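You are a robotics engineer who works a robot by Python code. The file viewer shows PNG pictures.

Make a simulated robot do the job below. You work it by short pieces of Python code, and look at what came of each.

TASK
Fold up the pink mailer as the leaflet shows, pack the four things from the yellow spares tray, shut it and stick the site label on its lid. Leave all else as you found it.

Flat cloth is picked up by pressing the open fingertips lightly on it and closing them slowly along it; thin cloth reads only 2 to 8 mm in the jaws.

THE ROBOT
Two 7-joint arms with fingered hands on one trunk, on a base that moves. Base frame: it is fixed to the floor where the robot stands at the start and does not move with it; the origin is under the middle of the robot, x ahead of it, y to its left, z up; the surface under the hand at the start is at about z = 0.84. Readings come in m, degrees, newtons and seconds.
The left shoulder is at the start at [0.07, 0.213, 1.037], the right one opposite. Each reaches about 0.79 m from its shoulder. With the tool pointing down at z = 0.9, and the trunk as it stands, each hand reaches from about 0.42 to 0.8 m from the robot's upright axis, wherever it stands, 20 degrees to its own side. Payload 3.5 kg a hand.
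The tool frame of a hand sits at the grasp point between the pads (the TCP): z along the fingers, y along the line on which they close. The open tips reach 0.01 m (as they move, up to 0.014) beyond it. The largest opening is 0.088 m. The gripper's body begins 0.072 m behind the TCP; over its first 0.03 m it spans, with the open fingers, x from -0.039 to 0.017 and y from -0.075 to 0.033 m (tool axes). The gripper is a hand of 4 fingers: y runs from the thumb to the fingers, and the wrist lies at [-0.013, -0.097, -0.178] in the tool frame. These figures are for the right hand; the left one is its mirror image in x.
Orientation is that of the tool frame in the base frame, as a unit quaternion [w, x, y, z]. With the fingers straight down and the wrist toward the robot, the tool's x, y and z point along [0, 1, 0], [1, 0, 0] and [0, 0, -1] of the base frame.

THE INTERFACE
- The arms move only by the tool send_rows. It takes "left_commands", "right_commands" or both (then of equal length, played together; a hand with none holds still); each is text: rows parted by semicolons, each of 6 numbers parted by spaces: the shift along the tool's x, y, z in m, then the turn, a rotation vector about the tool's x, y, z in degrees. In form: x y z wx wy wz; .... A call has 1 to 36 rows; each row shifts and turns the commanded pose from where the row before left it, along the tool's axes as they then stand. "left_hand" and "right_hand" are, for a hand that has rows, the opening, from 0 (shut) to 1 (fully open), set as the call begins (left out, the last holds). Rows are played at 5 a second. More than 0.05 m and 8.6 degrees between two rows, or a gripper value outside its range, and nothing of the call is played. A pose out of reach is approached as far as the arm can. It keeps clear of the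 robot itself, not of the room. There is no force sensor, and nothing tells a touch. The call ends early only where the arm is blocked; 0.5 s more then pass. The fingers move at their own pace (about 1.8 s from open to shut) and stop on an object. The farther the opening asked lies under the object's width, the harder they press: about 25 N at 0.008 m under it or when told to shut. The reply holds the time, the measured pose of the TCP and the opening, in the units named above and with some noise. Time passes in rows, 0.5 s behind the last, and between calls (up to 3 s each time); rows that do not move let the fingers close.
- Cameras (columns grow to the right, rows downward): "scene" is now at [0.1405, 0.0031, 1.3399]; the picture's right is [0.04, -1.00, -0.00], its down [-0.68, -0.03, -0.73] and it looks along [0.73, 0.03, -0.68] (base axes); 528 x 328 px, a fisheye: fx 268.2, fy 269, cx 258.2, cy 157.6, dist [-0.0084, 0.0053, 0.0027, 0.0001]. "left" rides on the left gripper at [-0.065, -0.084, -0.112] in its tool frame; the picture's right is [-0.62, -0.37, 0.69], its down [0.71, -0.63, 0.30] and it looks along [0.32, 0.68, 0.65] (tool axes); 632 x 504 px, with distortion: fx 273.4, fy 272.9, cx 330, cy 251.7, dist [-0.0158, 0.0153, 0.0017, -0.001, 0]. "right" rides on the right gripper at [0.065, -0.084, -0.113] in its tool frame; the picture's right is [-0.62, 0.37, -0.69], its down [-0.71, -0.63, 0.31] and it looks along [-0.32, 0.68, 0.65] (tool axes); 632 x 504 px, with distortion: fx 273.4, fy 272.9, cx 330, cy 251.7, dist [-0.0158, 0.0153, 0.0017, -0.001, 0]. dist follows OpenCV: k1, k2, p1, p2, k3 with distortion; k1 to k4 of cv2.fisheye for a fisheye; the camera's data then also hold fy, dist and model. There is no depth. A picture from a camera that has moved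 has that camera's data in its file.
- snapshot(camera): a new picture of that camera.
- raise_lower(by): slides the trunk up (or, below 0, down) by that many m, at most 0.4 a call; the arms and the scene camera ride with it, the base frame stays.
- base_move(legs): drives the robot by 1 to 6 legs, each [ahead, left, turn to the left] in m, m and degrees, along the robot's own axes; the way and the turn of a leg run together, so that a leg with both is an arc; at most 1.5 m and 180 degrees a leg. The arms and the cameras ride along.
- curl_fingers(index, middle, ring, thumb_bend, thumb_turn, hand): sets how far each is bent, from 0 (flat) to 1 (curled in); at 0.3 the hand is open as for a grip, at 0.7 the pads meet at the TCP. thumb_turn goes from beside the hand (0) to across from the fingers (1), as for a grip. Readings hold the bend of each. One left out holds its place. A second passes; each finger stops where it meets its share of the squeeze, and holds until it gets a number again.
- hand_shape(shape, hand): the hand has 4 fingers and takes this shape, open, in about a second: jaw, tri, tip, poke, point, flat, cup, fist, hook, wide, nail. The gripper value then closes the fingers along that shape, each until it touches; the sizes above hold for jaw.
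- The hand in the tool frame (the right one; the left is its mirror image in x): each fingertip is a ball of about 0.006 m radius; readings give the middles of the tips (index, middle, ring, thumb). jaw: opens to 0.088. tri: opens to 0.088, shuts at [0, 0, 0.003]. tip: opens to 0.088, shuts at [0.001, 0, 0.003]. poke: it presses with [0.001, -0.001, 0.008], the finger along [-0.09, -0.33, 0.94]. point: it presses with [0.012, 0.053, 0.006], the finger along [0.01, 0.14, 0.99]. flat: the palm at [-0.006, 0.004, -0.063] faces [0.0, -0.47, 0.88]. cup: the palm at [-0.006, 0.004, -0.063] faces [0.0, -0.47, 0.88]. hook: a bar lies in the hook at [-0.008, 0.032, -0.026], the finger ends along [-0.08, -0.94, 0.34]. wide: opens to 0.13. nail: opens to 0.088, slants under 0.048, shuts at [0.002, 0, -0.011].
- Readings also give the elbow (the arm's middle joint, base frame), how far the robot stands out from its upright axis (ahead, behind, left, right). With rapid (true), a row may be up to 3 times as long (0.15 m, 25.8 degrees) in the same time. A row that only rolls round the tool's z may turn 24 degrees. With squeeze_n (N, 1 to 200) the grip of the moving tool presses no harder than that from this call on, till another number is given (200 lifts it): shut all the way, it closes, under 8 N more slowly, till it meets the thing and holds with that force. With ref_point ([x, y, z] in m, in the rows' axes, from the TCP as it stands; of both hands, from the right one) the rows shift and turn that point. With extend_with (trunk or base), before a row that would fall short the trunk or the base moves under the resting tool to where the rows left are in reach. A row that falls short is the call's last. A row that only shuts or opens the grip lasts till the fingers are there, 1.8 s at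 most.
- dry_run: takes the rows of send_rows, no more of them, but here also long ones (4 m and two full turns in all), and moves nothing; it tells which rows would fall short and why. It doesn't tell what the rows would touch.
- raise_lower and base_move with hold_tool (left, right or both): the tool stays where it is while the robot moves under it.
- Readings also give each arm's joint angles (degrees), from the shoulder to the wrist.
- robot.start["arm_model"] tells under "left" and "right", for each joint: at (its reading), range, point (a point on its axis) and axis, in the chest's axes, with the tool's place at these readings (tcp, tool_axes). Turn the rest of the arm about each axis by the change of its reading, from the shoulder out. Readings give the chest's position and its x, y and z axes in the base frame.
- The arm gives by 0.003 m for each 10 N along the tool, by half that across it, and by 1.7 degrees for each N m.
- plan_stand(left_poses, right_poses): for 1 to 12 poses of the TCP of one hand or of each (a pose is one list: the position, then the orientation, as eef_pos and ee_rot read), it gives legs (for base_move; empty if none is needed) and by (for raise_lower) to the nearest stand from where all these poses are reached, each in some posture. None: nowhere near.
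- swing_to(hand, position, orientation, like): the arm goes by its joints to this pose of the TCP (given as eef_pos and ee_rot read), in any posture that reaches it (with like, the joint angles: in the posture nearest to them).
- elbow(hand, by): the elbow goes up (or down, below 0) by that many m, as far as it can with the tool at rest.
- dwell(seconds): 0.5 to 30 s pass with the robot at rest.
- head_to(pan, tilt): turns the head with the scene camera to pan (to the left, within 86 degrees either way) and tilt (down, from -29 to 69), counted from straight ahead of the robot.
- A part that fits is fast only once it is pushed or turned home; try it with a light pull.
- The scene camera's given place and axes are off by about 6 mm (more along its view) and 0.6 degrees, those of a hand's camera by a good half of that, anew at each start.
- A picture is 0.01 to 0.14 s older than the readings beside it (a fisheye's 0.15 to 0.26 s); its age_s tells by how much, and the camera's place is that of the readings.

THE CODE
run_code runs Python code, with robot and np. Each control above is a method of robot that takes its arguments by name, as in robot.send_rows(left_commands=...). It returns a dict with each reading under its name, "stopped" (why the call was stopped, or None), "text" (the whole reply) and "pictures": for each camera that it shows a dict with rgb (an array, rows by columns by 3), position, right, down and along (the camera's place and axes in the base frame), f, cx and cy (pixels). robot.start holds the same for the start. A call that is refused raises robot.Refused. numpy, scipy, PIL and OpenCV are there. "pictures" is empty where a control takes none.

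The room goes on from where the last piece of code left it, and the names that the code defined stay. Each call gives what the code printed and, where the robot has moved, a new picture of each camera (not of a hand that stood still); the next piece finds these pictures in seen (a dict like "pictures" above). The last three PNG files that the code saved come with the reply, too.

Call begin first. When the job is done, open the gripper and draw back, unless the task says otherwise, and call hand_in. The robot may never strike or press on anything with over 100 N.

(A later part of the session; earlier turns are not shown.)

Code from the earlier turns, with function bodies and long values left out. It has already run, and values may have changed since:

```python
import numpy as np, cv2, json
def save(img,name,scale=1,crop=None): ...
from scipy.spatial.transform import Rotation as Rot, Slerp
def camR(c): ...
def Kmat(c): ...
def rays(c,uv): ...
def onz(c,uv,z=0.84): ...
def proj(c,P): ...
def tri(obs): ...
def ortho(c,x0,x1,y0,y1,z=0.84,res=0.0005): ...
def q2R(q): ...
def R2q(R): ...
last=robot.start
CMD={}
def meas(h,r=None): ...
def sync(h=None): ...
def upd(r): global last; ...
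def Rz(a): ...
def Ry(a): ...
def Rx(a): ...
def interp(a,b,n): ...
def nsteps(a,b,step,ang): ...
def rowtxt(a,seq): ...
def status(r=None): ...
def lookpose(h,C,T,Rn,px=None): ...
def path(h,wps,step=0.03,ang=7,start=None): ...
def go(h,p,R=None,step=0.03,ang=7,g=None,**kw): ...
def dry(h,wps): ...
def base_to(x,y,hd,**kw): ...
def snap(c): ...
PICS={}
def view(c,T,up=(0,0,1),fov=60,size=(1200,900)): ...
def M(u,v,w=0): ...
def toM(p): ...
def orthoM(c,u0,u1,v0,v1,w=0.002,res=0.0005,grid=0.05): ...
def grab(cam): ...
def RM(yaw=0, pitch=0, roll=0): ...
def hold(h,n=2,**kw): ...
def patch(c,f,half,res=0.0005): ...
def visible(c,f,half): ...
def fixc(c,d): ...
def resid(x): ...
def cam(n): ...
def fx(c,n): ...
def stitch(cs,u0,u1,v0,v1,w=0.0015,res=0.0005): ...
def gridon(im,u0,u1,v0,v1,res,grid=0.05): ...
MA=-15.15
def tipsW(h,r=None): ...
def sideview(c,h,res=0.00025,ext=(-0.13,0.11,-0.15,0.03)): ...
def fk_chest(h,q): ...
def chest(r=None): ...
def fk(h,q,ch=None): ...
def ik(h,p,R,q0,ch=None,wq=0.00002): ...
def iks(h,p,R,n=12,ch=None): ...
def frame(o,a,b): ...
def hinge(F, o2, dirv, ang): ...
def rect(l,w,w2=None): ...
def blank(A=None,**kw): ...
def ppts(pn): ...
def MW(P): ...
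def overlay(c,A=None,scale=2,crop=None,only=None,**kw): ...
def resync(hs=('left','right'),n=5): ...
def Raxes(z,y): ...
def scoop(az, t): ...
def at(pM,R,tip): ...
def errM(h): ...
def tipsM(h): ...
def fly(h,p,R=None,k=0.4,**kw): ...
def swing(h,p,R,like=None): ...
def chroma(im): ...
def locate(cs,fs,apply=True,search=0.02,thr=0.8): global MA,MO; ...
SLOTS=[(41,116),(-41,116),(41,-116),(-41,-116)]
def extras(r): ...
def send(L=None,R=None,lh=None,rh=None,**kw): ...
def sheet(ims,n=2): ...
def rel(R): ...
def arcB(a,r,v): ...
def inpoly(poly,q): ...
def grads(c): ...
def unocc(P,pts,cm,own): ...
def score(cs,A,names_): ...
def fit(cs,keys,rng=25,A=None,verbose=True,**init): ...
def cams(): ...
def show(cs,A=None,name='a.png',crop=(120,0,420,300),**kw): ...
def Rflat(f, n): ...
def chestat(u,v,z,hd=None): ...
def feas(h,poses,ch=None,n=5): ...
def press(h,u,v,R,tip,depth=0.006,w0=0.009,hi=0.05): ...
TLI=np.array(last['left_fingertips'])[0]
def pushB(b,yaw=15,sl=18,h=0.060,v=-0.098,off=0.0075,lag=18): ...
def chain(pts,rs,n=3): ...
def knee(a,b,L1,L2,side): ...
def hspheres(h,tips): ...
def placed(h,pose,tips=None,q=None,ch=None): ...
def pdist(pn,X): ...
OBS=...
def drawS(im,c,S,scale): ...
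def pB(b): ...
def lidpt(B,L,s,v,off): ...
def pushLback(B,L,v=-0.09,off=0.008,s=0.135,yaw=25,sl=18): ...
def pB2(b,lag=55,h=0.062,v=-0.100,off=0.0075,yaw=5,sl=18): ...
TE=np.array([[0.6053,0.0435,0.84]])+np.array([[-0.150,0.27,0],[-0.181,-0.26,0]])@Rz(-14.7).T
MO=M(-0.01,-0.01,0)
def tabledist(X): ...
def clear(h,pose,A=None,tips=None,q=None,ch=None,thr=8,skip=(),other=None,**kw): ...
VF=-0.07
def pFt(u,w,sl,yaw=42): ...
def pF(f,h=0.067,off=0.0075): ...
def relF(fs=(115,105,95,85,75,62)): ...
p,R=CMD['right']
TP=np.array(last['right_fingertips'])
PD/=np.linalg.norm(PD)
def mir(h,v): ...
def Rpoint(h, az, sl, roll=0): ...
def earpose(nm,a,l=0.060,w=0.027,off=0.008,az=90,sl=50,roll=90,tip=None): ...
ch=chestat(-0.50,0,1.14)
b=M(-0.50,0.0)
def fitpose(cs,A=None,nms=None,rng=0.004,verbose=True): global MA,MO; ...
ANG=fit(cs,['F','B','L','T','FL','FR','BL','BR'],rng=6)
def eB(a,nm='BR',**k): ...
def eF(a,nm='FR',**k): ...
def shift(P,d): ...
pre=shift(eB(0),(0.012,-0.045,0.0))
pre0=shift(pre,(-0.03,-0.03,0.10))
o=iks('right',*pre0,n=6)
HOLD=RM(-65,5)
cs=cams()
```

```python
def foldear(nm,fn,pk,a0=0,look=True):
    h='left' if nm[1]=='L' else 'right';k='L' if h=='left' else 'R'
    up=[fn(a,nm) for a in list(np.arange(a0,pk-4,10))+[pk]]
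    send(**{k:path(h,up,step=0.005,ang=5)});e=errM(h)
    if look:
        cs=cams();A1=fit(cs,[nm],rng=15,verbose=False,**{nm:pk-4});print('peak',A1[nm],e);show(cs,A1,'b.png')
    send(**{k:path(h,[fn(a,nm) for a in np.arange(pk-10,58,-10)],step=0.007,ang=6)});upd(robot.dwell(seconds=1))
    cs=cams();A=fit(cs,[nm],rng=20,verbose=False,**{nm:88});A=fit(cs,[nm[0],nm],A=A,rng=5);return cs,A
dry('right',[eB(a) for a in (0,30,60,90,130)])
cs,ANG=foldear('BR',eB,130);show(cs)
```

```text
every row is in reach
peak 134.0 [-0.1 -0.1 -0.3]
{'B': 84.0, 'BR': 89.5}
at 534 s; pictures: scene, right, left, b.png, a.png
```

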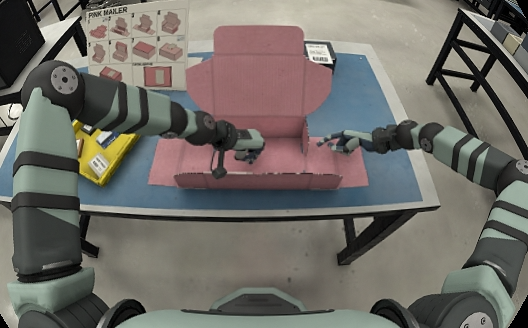

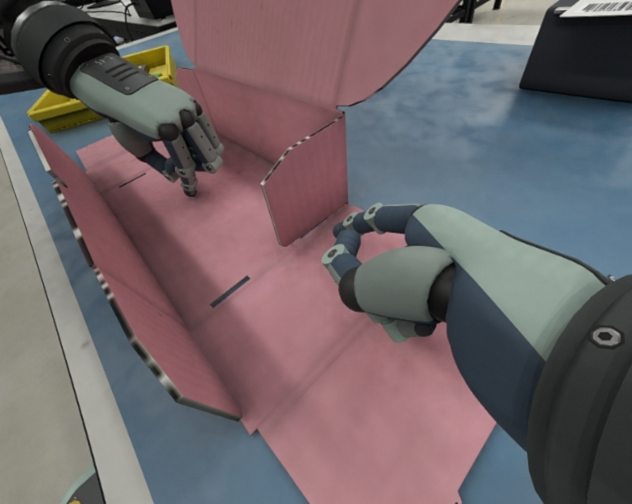

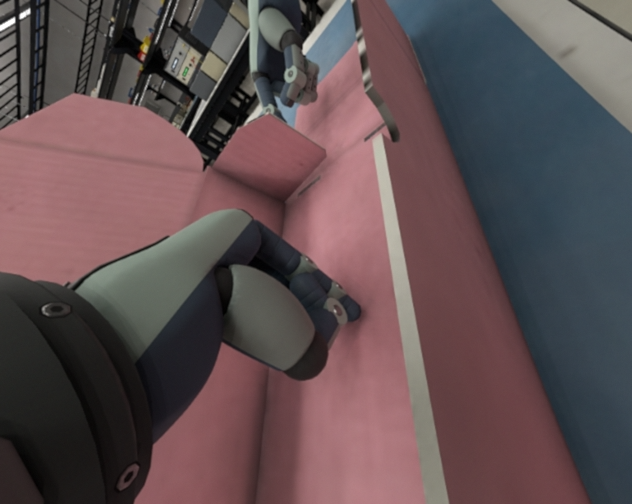

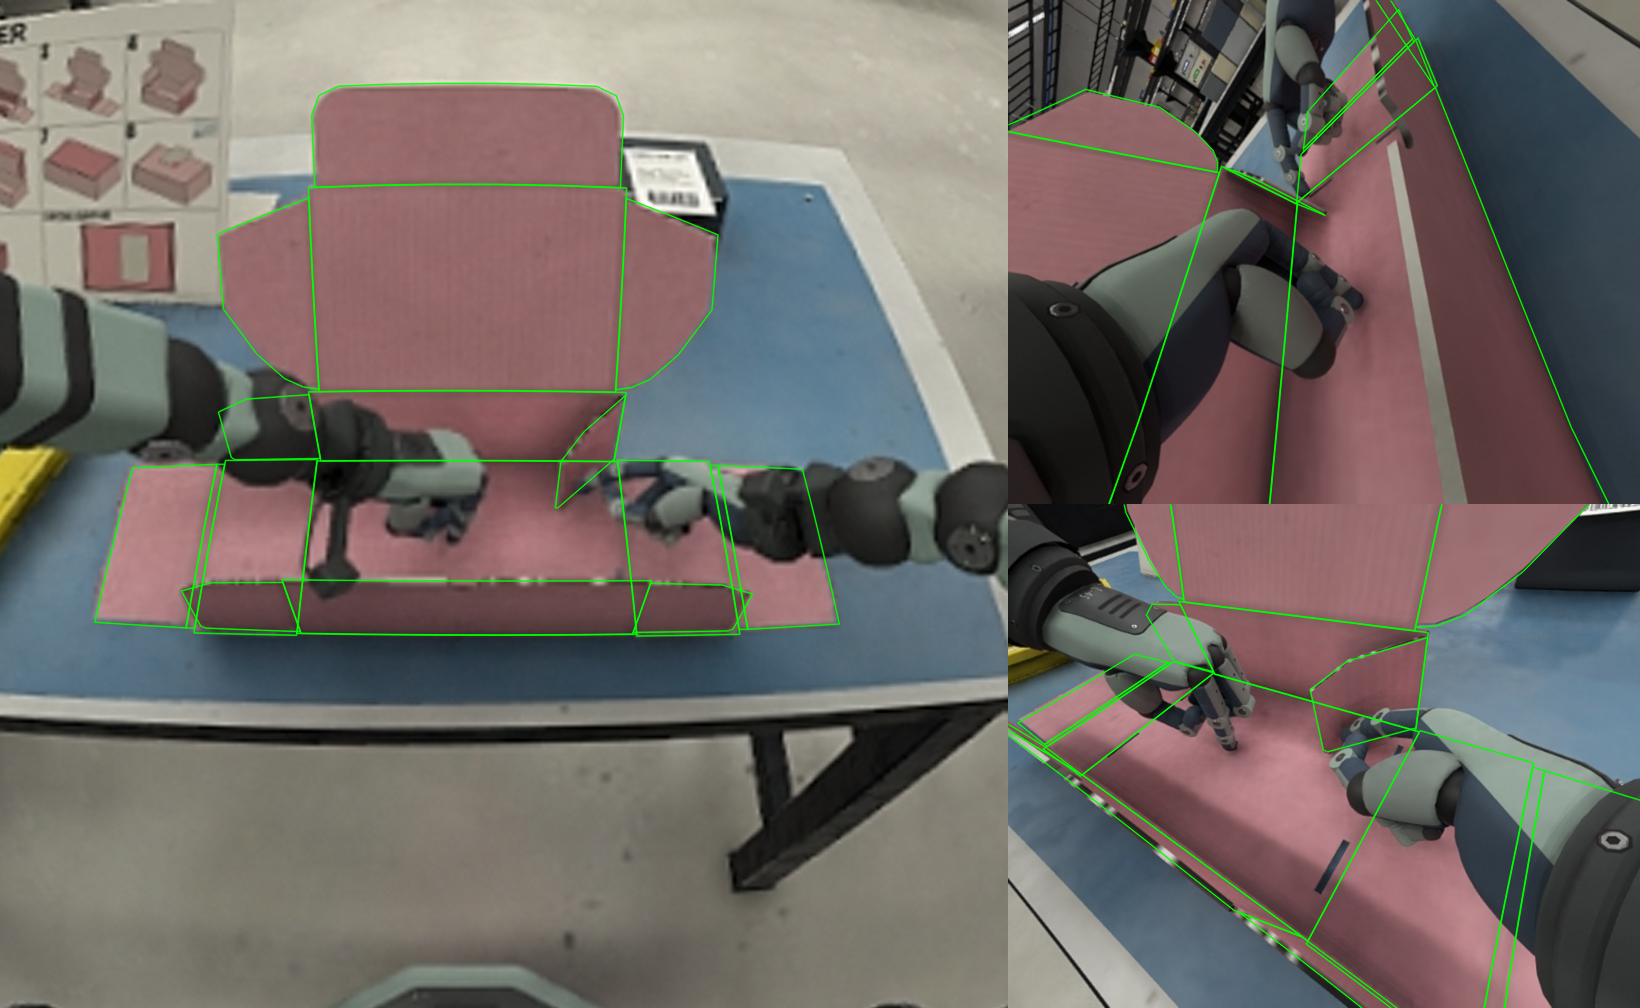

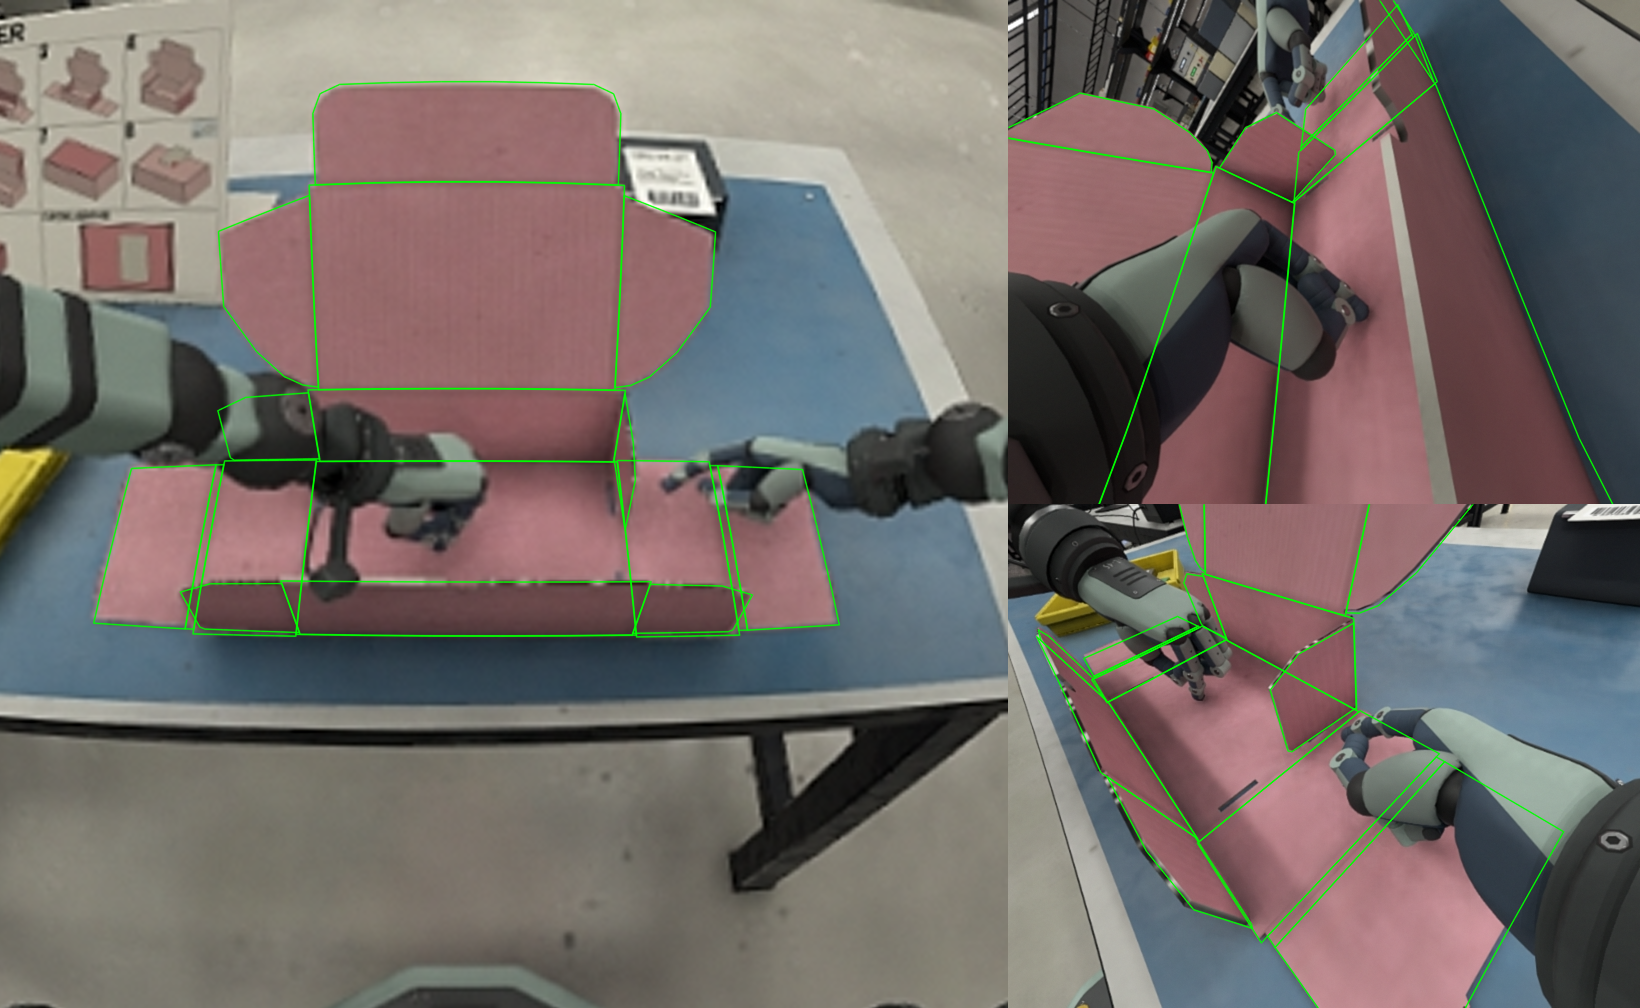

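```python
w1=shift(CMD['right'],(0,-0.07,0.0));w2=shift(eF(0),(-0.014,-0.045,0.0));w3=shift(eF(0),(-0.014,0,0))
for P_ in path('right',[w1,w2,w3],step=0.02,ang=15): print(clear('right',P_),end=' | ')
r=dry('right',[w1,w2,w3]+[eF(a) for a in (0,30,60,90,133)])
if 'every row' in r['text']:
    send(R=path('right',[w1,w2,w3],step=0.015))
    cs,ANG=foldear('FR',eF,133,look=False);show(cs)
```

```text
|  |  |  |  |  |  |  |  |  |  |  |  |  | index/FR:7 | every row is in reach
{'F': 85.5, 'FR': 89.0}
at 549 s; pictures: scene, right, a.png
```

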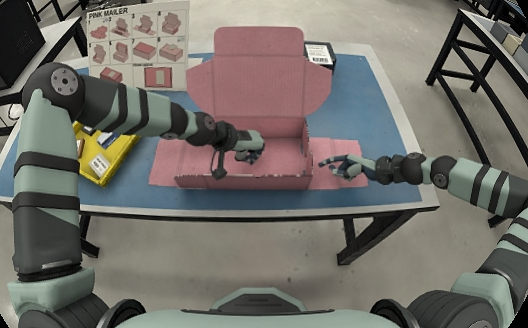

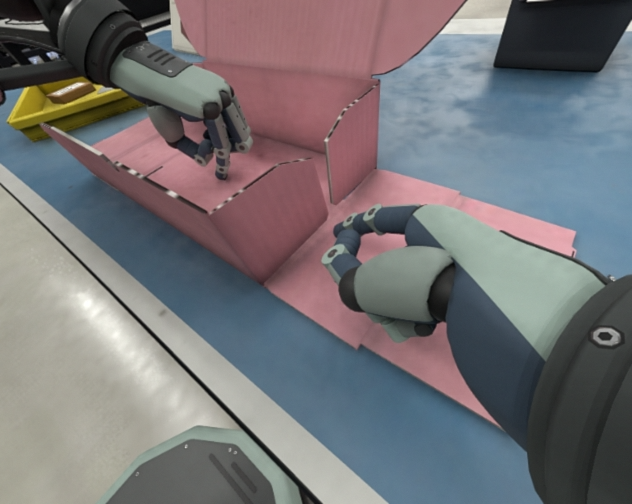

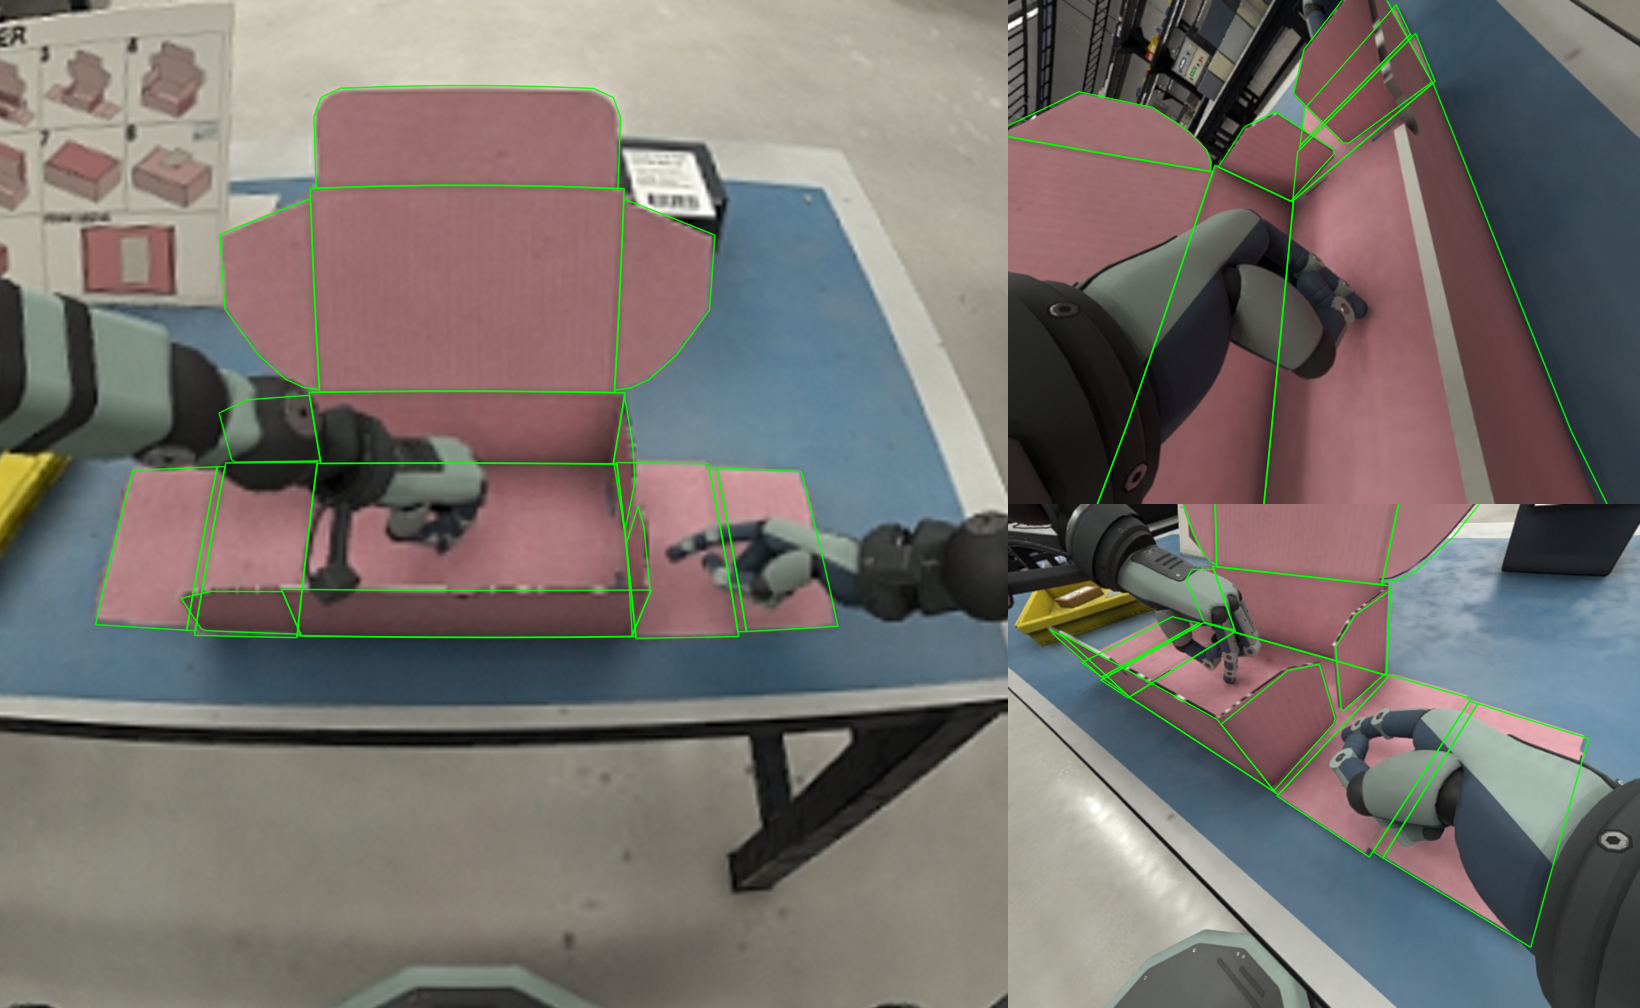

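```python
t1=fx(PICS['tray1'],'left');s1=fx(PICS['s1'],'scene')
TC=[tri([(t1,a),(s1,b)]) for a,b in [((325,243),(110,132.5)),((567,125),(164.5,158)),((352,429),(57.5,175))]]
for p,e in TC: print(p,e,toM(p))
A_,B_,C_=[t[0] for t in TC];cen=(B_+C_)/2;e1=B_-A_;e2=C_-A_
OBS['tray']=(np.array([cen[0],cen[1],0.84]),np.degrees(np.arctan2(e1[1],e1[0])),(np.linalg.norm(e1[:2])/2+0.003,np.linalg.norm(e2[:2])/2+0.003,cen[2]-0.84+0.002));print(OBS['tray'],toM(B_+e2))
go('right',*shift(CMD['right'],(0,-0.07,0.03)));go('right',*shift(CMD['right'],(0.03,0.0,0.11)))
go('left',CMD['left'][0]+np.array([0,0,0.11]));go('left',*at((0.0,0.22,0.16),HOLD,TLI))
upd(robot.hand_shape(shape='point',hand='left'));upd(robot.hand_shape(shape='poke',hand='right'));upd(robot.dwell(seconds=2))
TPL=np.array(last['left_fingertips']);TRI=np.array(last['right_fingertips'])[0];print(TPL,TRI)
def eB(a,nm='BL',**k): return earpose(nm,a,az=np.interp(a,[0,60,130],[112,100,85]),sl=35,roll=90,l=np.interp(a,[0,40,90,135],[0.062,0.058,0.052,0.066]),w=0.023,tip=TPL[0] if nm[1]=='L' else None,**k)
def eF(a,nm='FL',**k): return earpose(nm,a,az=np.interp(a,[0,60,130],[72,90,108]),sl=35,roll=90,l=np.interp(a,[0,40,90,135],[0.068,0.058,0.052,0.066]),w=0.023,tip=TPL[0] if nm[1]=='L' else None,**k)
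for nm,fn in [('BL',eB),('FL',eF)]:
    for a in (0,30,60,90,110,132): print(nm,a,clear('left',fn(a),**{nm:a,**({'BL':90} if nm=='FL' else {})}))
pre=shift(eB(0),(0.012,0.035,0.0));pre0=shift(pre,(-0.03,0.0,0.11));print(clear('left',pre),'|',clear('left',pre0))
print(toM(np.array([[0.9239,0.1728,0.8455],[1.108,0.555,0.84]])), toM(fk('left',iks('left',*pre,n=4)[0][1])[2][5]))
```

```text
[1.0009 0.526  0.8525] [array([-0. , -0.4]), array([-0.1,  0.1])] [0.2332 0.5911 0.0125]
[0.8025 0.3183 0.8725] [array([-0.8, -3.3]), array([-0.5,  0.8])] [0.1126 0.3304 0.0325]
[0.8077 0.6602 0.8754] [array([ 1.3, -1.2]), array([-0.5, -0.2])] [0.007  0.6557 0.0354]
(array([0.8051, 0.4893, 0.84  ]), np.float64(-133.6913330779843), (np.float64(0.14663561379969986), np.float64(0.1206118601441967), np.float64(0.03593433117569189))) [-0.1136  0.3949  0.0554]
[[-0.0101  0.0506  0.002 ]
 [ 0.0086 -0.0071 -0.0484]
 [ 0.021  -0.0071 -0.0519]
 [-0.0148  0.0262 -0.0223]] [0.0025 0.0001 0.003 ]
BL 0 index/BL:-1 thumb/BL:5
BL 30 index/BL:-1 thumb/BL:7
BL 60 index/BL:0
BL 90 index/BL:1
BL 110 index/BL:1
BL 132 index/BL:1
FL 0 index/FL:-4
FL 30 index/FL:-1
FL 60 index/FL:0
FL 90 index/FL:1
FL 110 index/FL:1
FL 132 index/FL:1
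palm/tray:6 ring/tray:10 | 
[[0.2746 0.232  0.0055]
 [0.3252 0.6532 0.    ]] [0.0903 0.42   0.1387]
at 561 s; pictures: scene, right, left
```

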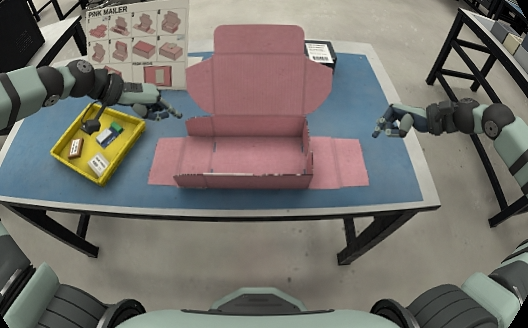

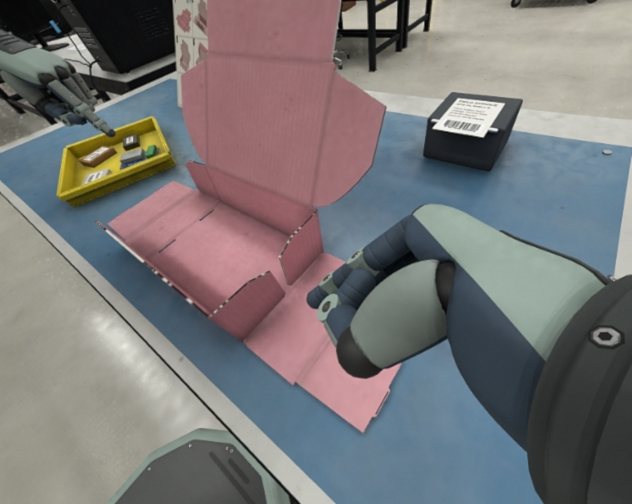

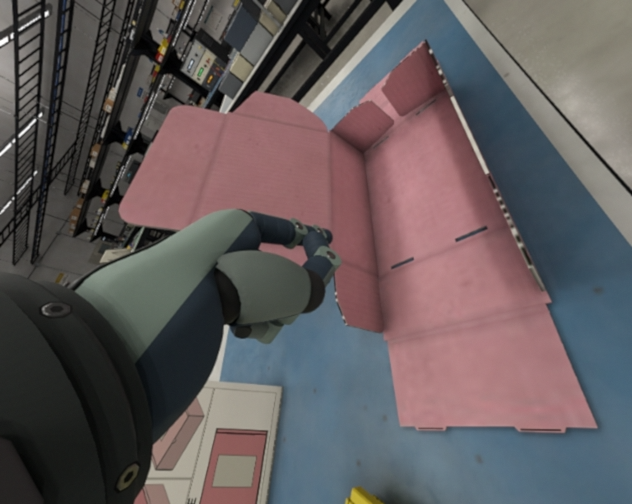

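```python
cs=cams();TRC=cs
save(np.hstack([cv2.resize(cs[0]['rgb'][95:195,40:160],None,fx=6,fy=6,interpolation=cv2.INTER_CUBIC),cv2.resize(cs[2]['rgb'][110:210,55:185],None,fx=6,fy=6,interpolation=cv2.INTER_CUBIC)]),'a.png')
```

```text
at 561 s; pictures: a.png
```

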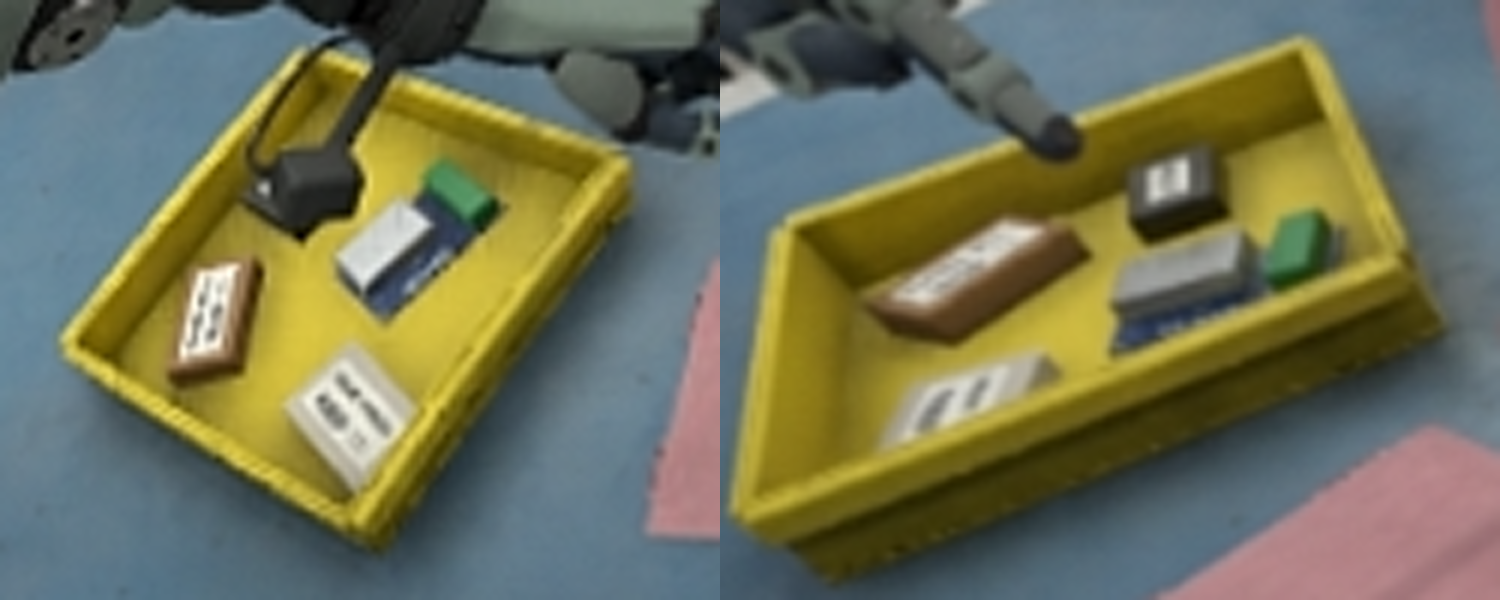

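```python
f1=lambda p:(40+(p[0]+.5)/6-.5,95+(p[1]+.5)/6-.5);f2=lambda p:(55+(p[0]-720+.5)/6-.5,110+(p[1]+.5)/6-.5)
TC=[tri([(cs[0],f1(a)),(cs[2],f2(b))]) for a,b in [((305,48),(1305,38)),((622,155),(1405,255)),((62,340),(782,222)),((355,525),(735,515))]]
for p,e in TC: print(p,e,toM(p))
A_,B_,C_,D_=[t[0] for t in TC];cen=(A_+B_+C_+D_)/4;e1=(B_-A_+D_-C_)/2;e2=(C_-A_+D_-B_)/2
OBS['tray']=(np.array([cen[0],cen[1],0.84]),np.degrees(np.arctan2(e1[1],e1[0])),(np.linalg.norm(e1[:2])/2+0.008,np.linalg.norm(e2[:2])/2+0.004,cen[2]-0.84+0.002));print(OBS['tray'])
def eB(a,nm='BL',**k): return earpose(nm,a,az=np.interp(a,[0,60,130],[114,100,85]),sl=np.interp(a,[0,60],[40,35]),roll=90,l=np.interp(a,[0,40,90,135],[0.062,0.058,0.052,0.066]),w=np.interp(a,[0,60],[0.03,0.023]),tip=TPL[0] if nm[1]=='L' else None,**k)
pre=shift(eB(0),(0.014,0.025,0.005));pre0=shift(pre,(-0.03,0.03,0.11))
for P_ in interp(pre0,pre,6)+[shift(eB(0),(0.014,0,0))]+[eB(a) for a in (0,20,40)]: print(clear('left',P_,skip=('BL',),thr=10),'/',clear('left',P_,thr=3),end=' | ')
HOLDR=RM(65,5)
o=iks('right',*at((0.0,-0.01,0.16),HOLDR,TRI),n=4);print(o[0]);oL=iks('left',*pre0,n=5);print(oL[0])
```

```text
[0.9711 0.514  0.8771] [array([-0. , -0.3]), array([-0.1,  0.4])] [0.209  0.5701 0.0371]
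[0.8066 0.3199 0.8753] [array([-0. , -0.3]), array([-0.1,  0.4])] [0.116  0.3333 0.0353]
[0.8061 0.6556 0.8779] [array([0. , 0.1]), array([ 0. , -0.1])] [0.007  0.6508 0.0379]
[0.637  0.4611 0.8777] [array([-0.1, -0.4]), array([-0.1,  0.5])] [-0.0901  0.412   0.0377]
(array([0.8052, 0.4877, 0.84  ]), np.float64(-130.63818931527445), (np.float64(0.13605522532370384), np.float64(0.11352184624987753), np.float64(0.03902564065696612)))
 /  |  /  |  /  |  /  |  /  |  /  |  /  |  / index/BL:-1 |  / index/BL:-6 |  /  | (np.float64(42.25726392451169), array([116.574 ,  32.024 ,  70.2461, 101.7427,  37.0689, -13.4536, -73.7412]), array([-0.1893, -0.3447,  0.4048]))
(np.float64(38.46558166662058), array([113.4603,  42.0276,  29.7245,  57.0097, -13.2461, -76.5344, -24.2712]), array([-0.2143,  0.4013,  0.3632]))
at 561 s; pictures: none, as the robot has not moved
```

```python
swing('left',*pre0,oL[0][1])
P=at((0.0,-0.01,0.16),HOLDR,TRI);dry('right',[P,at((0.0,-0.01,0.003),HOLDR,TRI)])
fly('right',*P);press('right',0.0,-0.01,HOLDR,TRI,depth=0.006,hi=0.09)
fly('left',*pre);fly('left',*shift(eB(0),(0.014,0,0)))
cs,ANG=foldear('BL',eB,131,look=False);show(cs)
```

```text
every row is in reach
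press right [1.4 1.5 5.3] [ 0.5 -9.9  9.6]
{'B': 84.5, 'BL': 87.5}
at 588 s; pictures: scene, right, left, a.png
```

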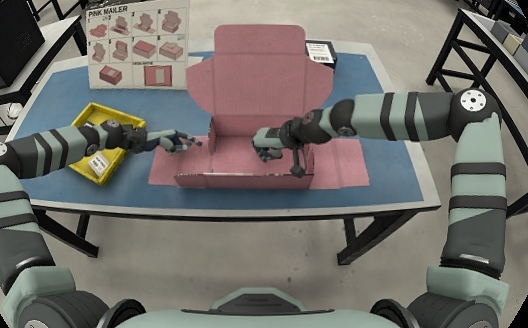

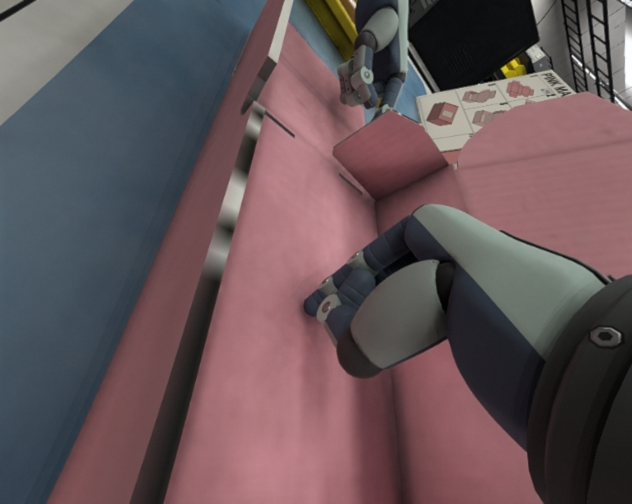

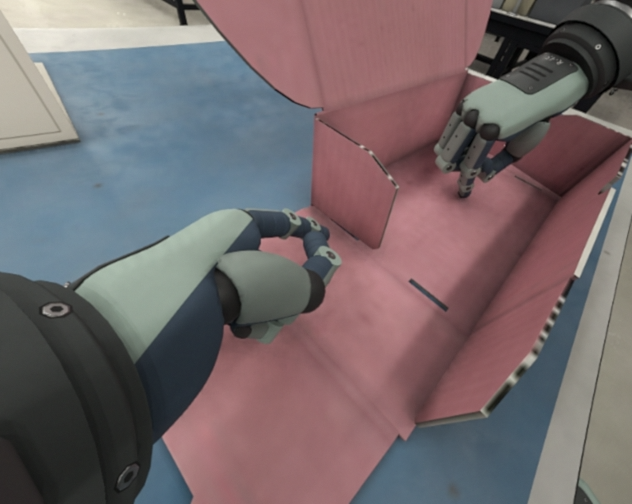

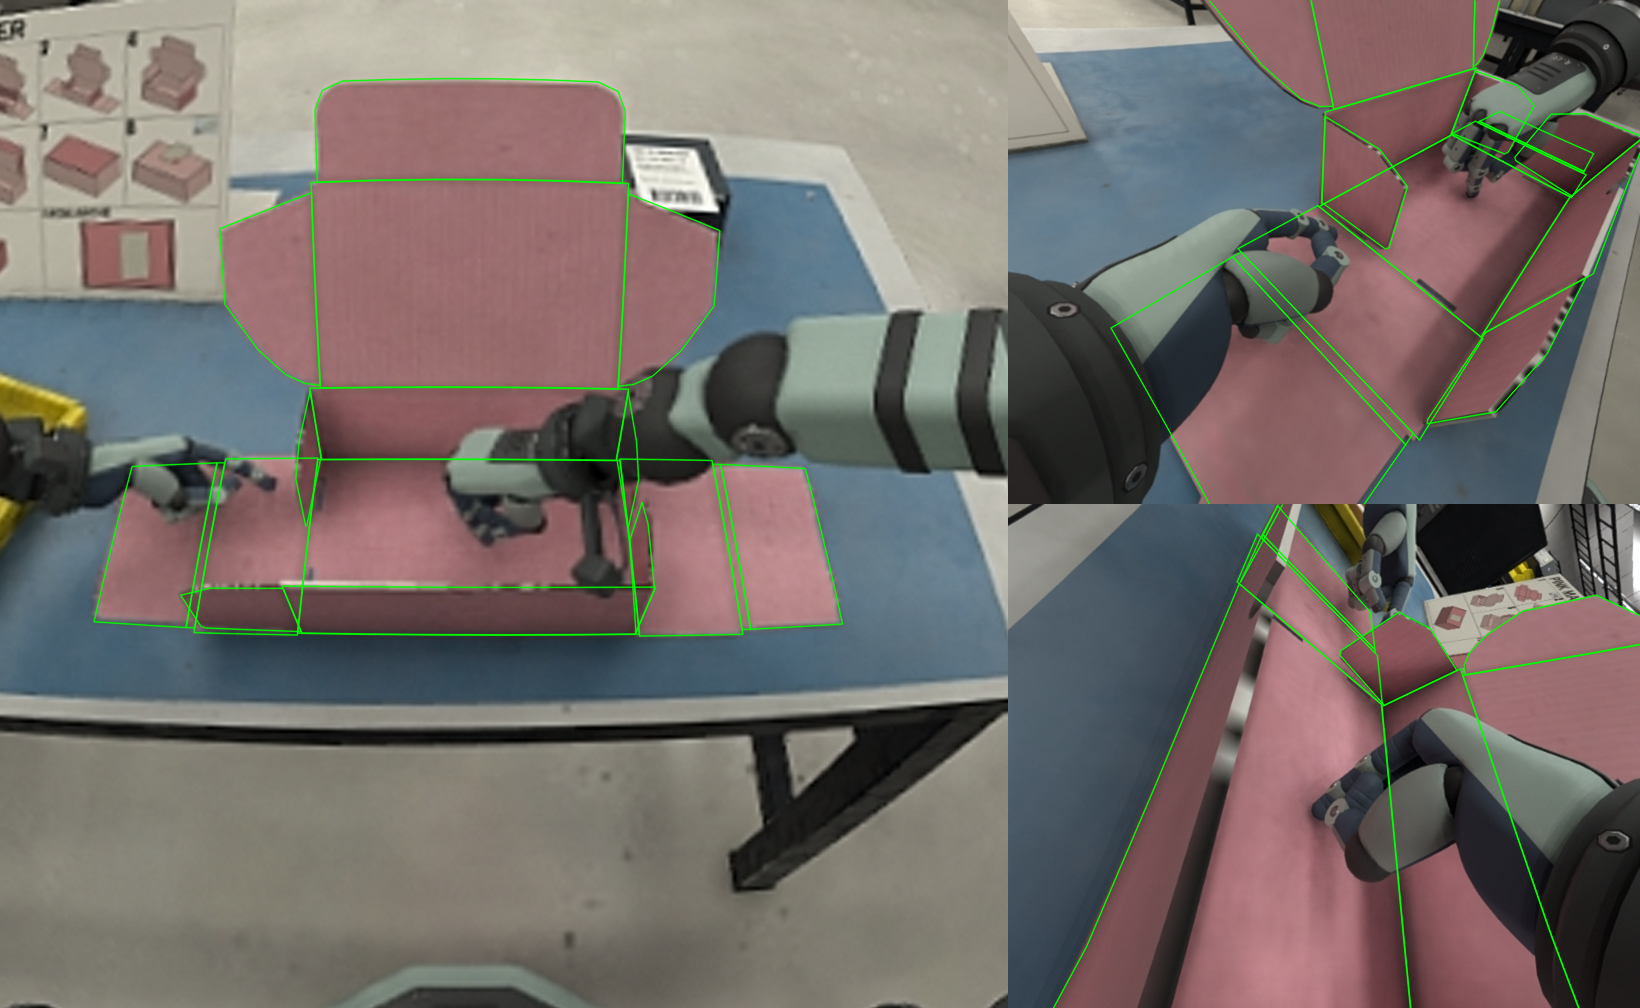

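```python
cs,ANG=foldear('BL',eB,133,a0=70,look=False)
w1=shift(CMD['left'],(0,0.065,0.008));w2=shift(eF(0),(-0.016,0.04,0.008));w3=shift(eF(0),(-0.016,0,0))
for P_ in path('left',[w1,w2,w3],step=0.02,ang=15): print(clear('left',P_),end=' | ')
r=dry('left',[w1,w2,w3]+[eF(a) for a in (0,30,60,90,135)])
if 'every row' in r['text']:
    send(L=path('left',[w1,w2,w3],step=0.015))
    cs,ANG=foldear('FL',eF,135,look=False);show(cs)
```

```text
{'B': 85.0, 'BL': 97.0}
 |  |  |  |  |  |  |  |  |  |  |  |  |  |  | every row is in reach
{'F': 85.5, 'FL': 90.0}
at 615 s; pictures: scene, left, a.png
```

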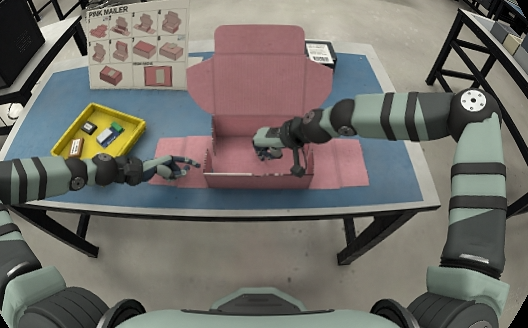

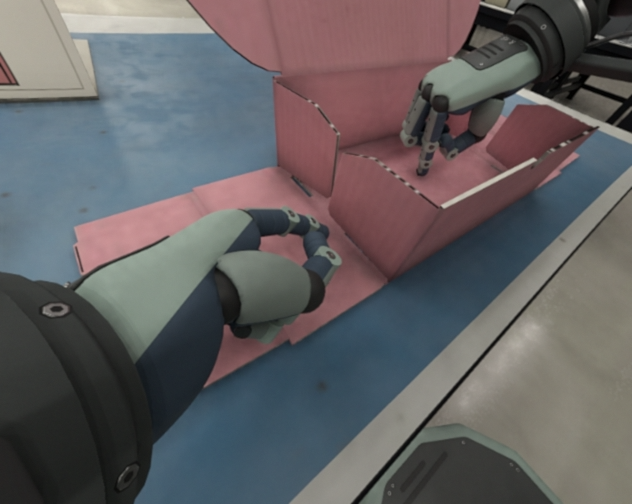

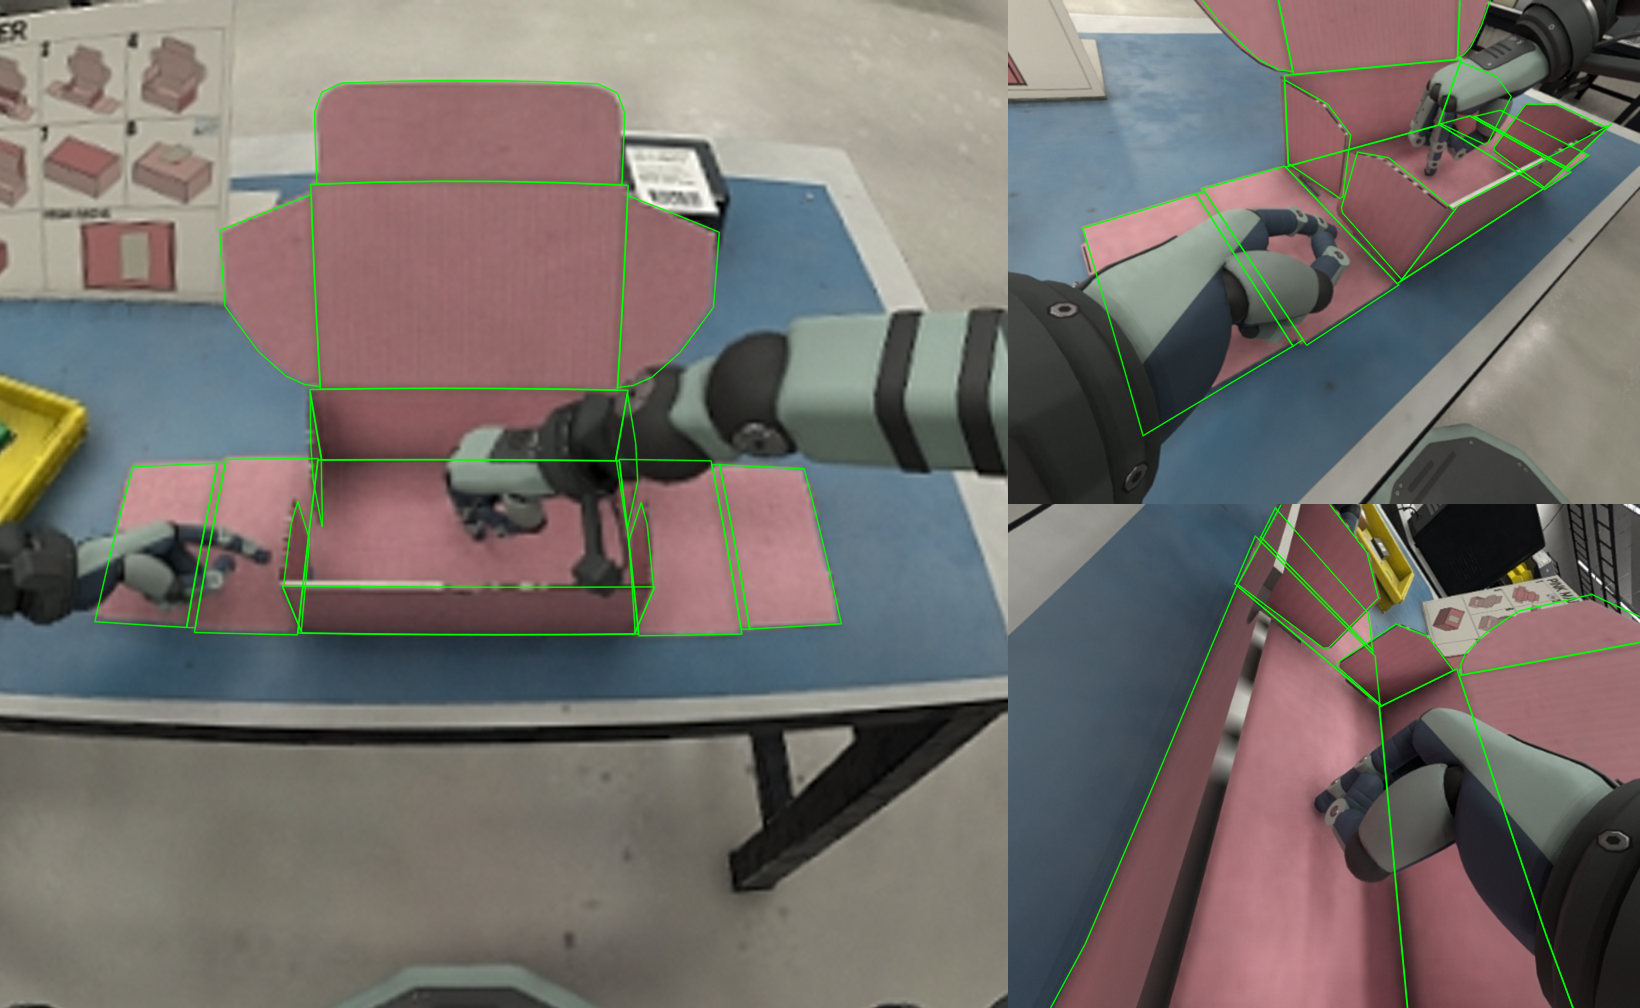

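```python
go('left',*shift(CMD['left'],(0,0.05,0.02)));go('left',*shift(CMD['left'],(0.0,0.02,0.12)))
RP=RM(80,22)
def inBL(a,l=0.05,w=0.058,off=0.0085):
    a=np.radians(a);return at(np.array([0.084,0.1202,w])+l*np.array([-np.sin(a),np.cos(a),0])-off*np.array([np.cos(a),np.sin(a),0]),RP,TRI)
go('right',CMD['right'][0]+np.array([0,0,0.05]))
for a in (115,97,82): print(clear('right',inBL(a),BL=min(a,97)))
fly('right',*inBL(120))
for tgt in (84,80,76,72):
    go('right',*inBL(tgt),step=0.003);go('right',*inBL(112),step=0.005)
    cs=cams();ANG=fit(cs,['BL','FL','B'],rng=10)
    if ANG['BL']<=91: break
show(cs)
```

```text
index/BL:-4 middle/BL:7
index/BL:-3 middle/BL:6
{'BL': 86.0, 'FL': 87.5, 'B': 82.5}
at 624 s; pictures: scene, right, left, a.png
```

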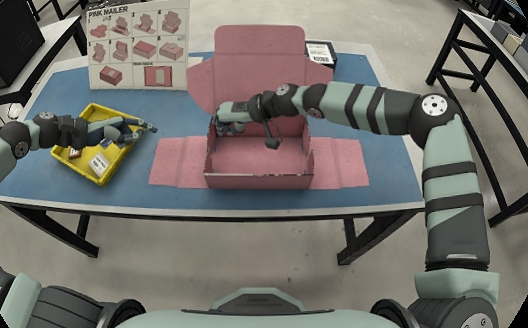

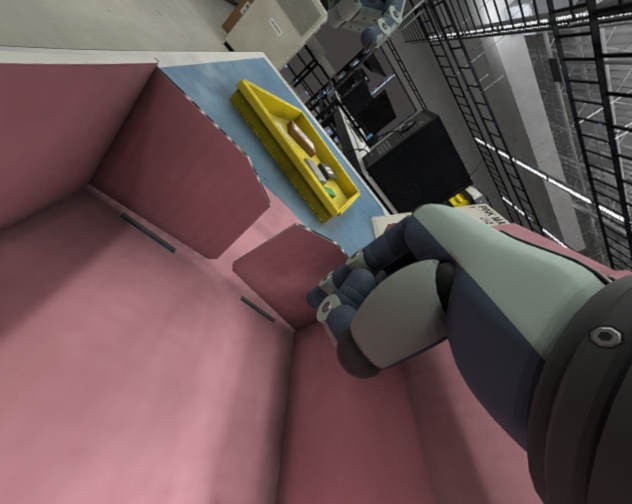

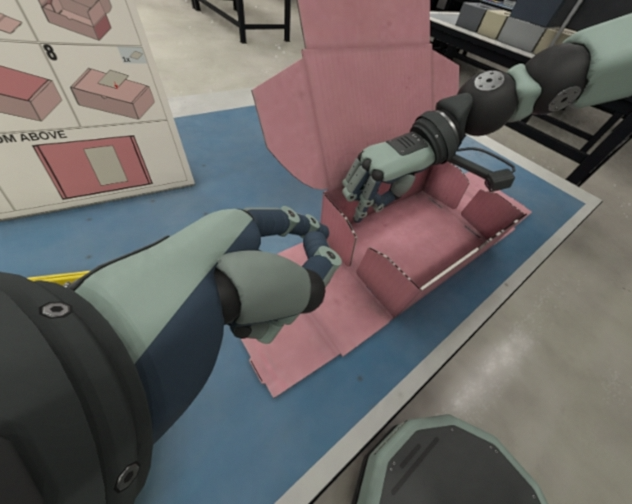

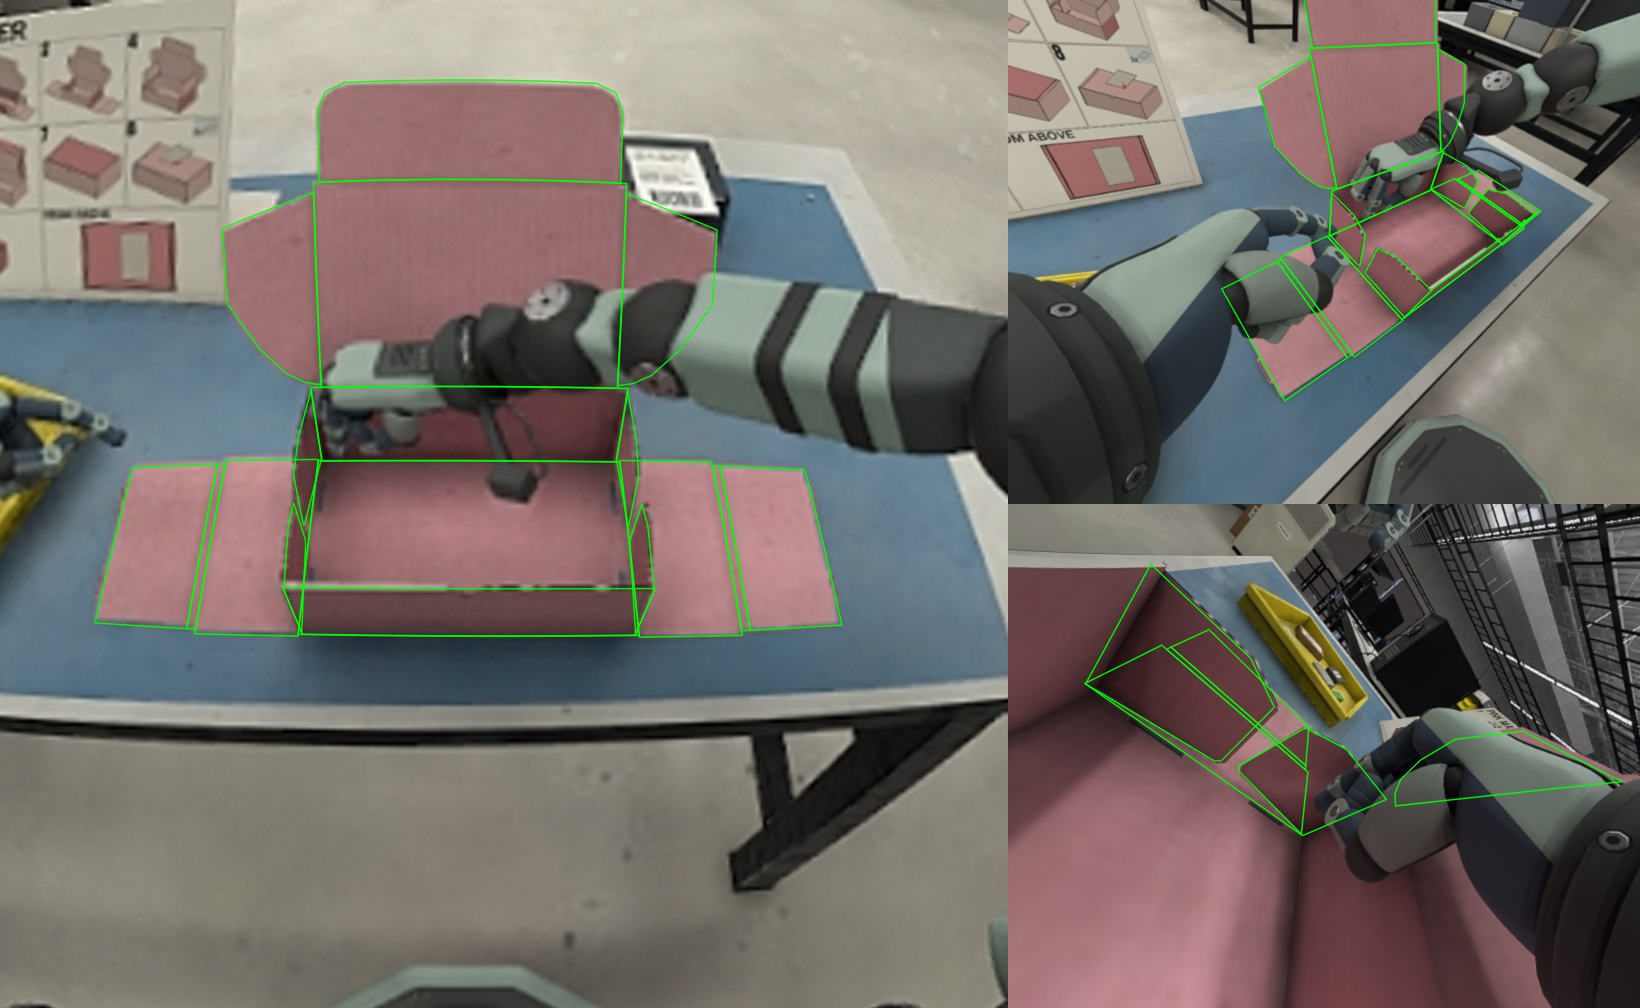

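```python
RQ=RM(78,8,22)
P1=at((-0.045,0.0,0.08),RQ,TRI);P2=at((-0.055,0.0,0.0125),RQ,TRI);P3=at((-0.0715,0.0,0.0125),RQ,TRI);P4=shift(P3,(-0.0885,0,0))
for P_ in interp(CMD['right'],P1,4)+[P2,P3]: print(clear('right',P_,thr=10),end=' | ')
dry('right',[P1,P2,P3,P4])
fly('right',*P1);fly('right',*shift(P2,(0,0,0.02)));fly('right',*P2);print(tipsM('right')[0])
go('right',*P4,step=0.004);print(errM('right'))
go('right',*shift(P4,(0.02,0,0.002)),step=0.005);go('right',*shift(P4,(0.03,0,0.10)))
MO=M(-0.0885,0,0)
cs=cams();locate(cs,SLOTS+[(72,286),(72,-286)],search=0.02,apply=False);fitpose(cs,rng=0.008);show(cs,crop=(120,28,420,328));print(toM(TE))
```

```text
|  |  |  | index/base:3 index/table:5 | index/F:1 index/base:3 thumb/F:3 index/table:5 | every row is in reach
[-54.7  -0.5  11.4]
[ 1.5 -1.2 -0.6]
locate n=3 du 6.9 dv 2.4 da -0.53 rms 0.8
pose d [6.  1.3] -0.21
[[-0.0728  0.2634  0.    ]
 [-0.0632 -0.2674  0.    ]]
at 635 s; pictures: scene, right, a.png
```

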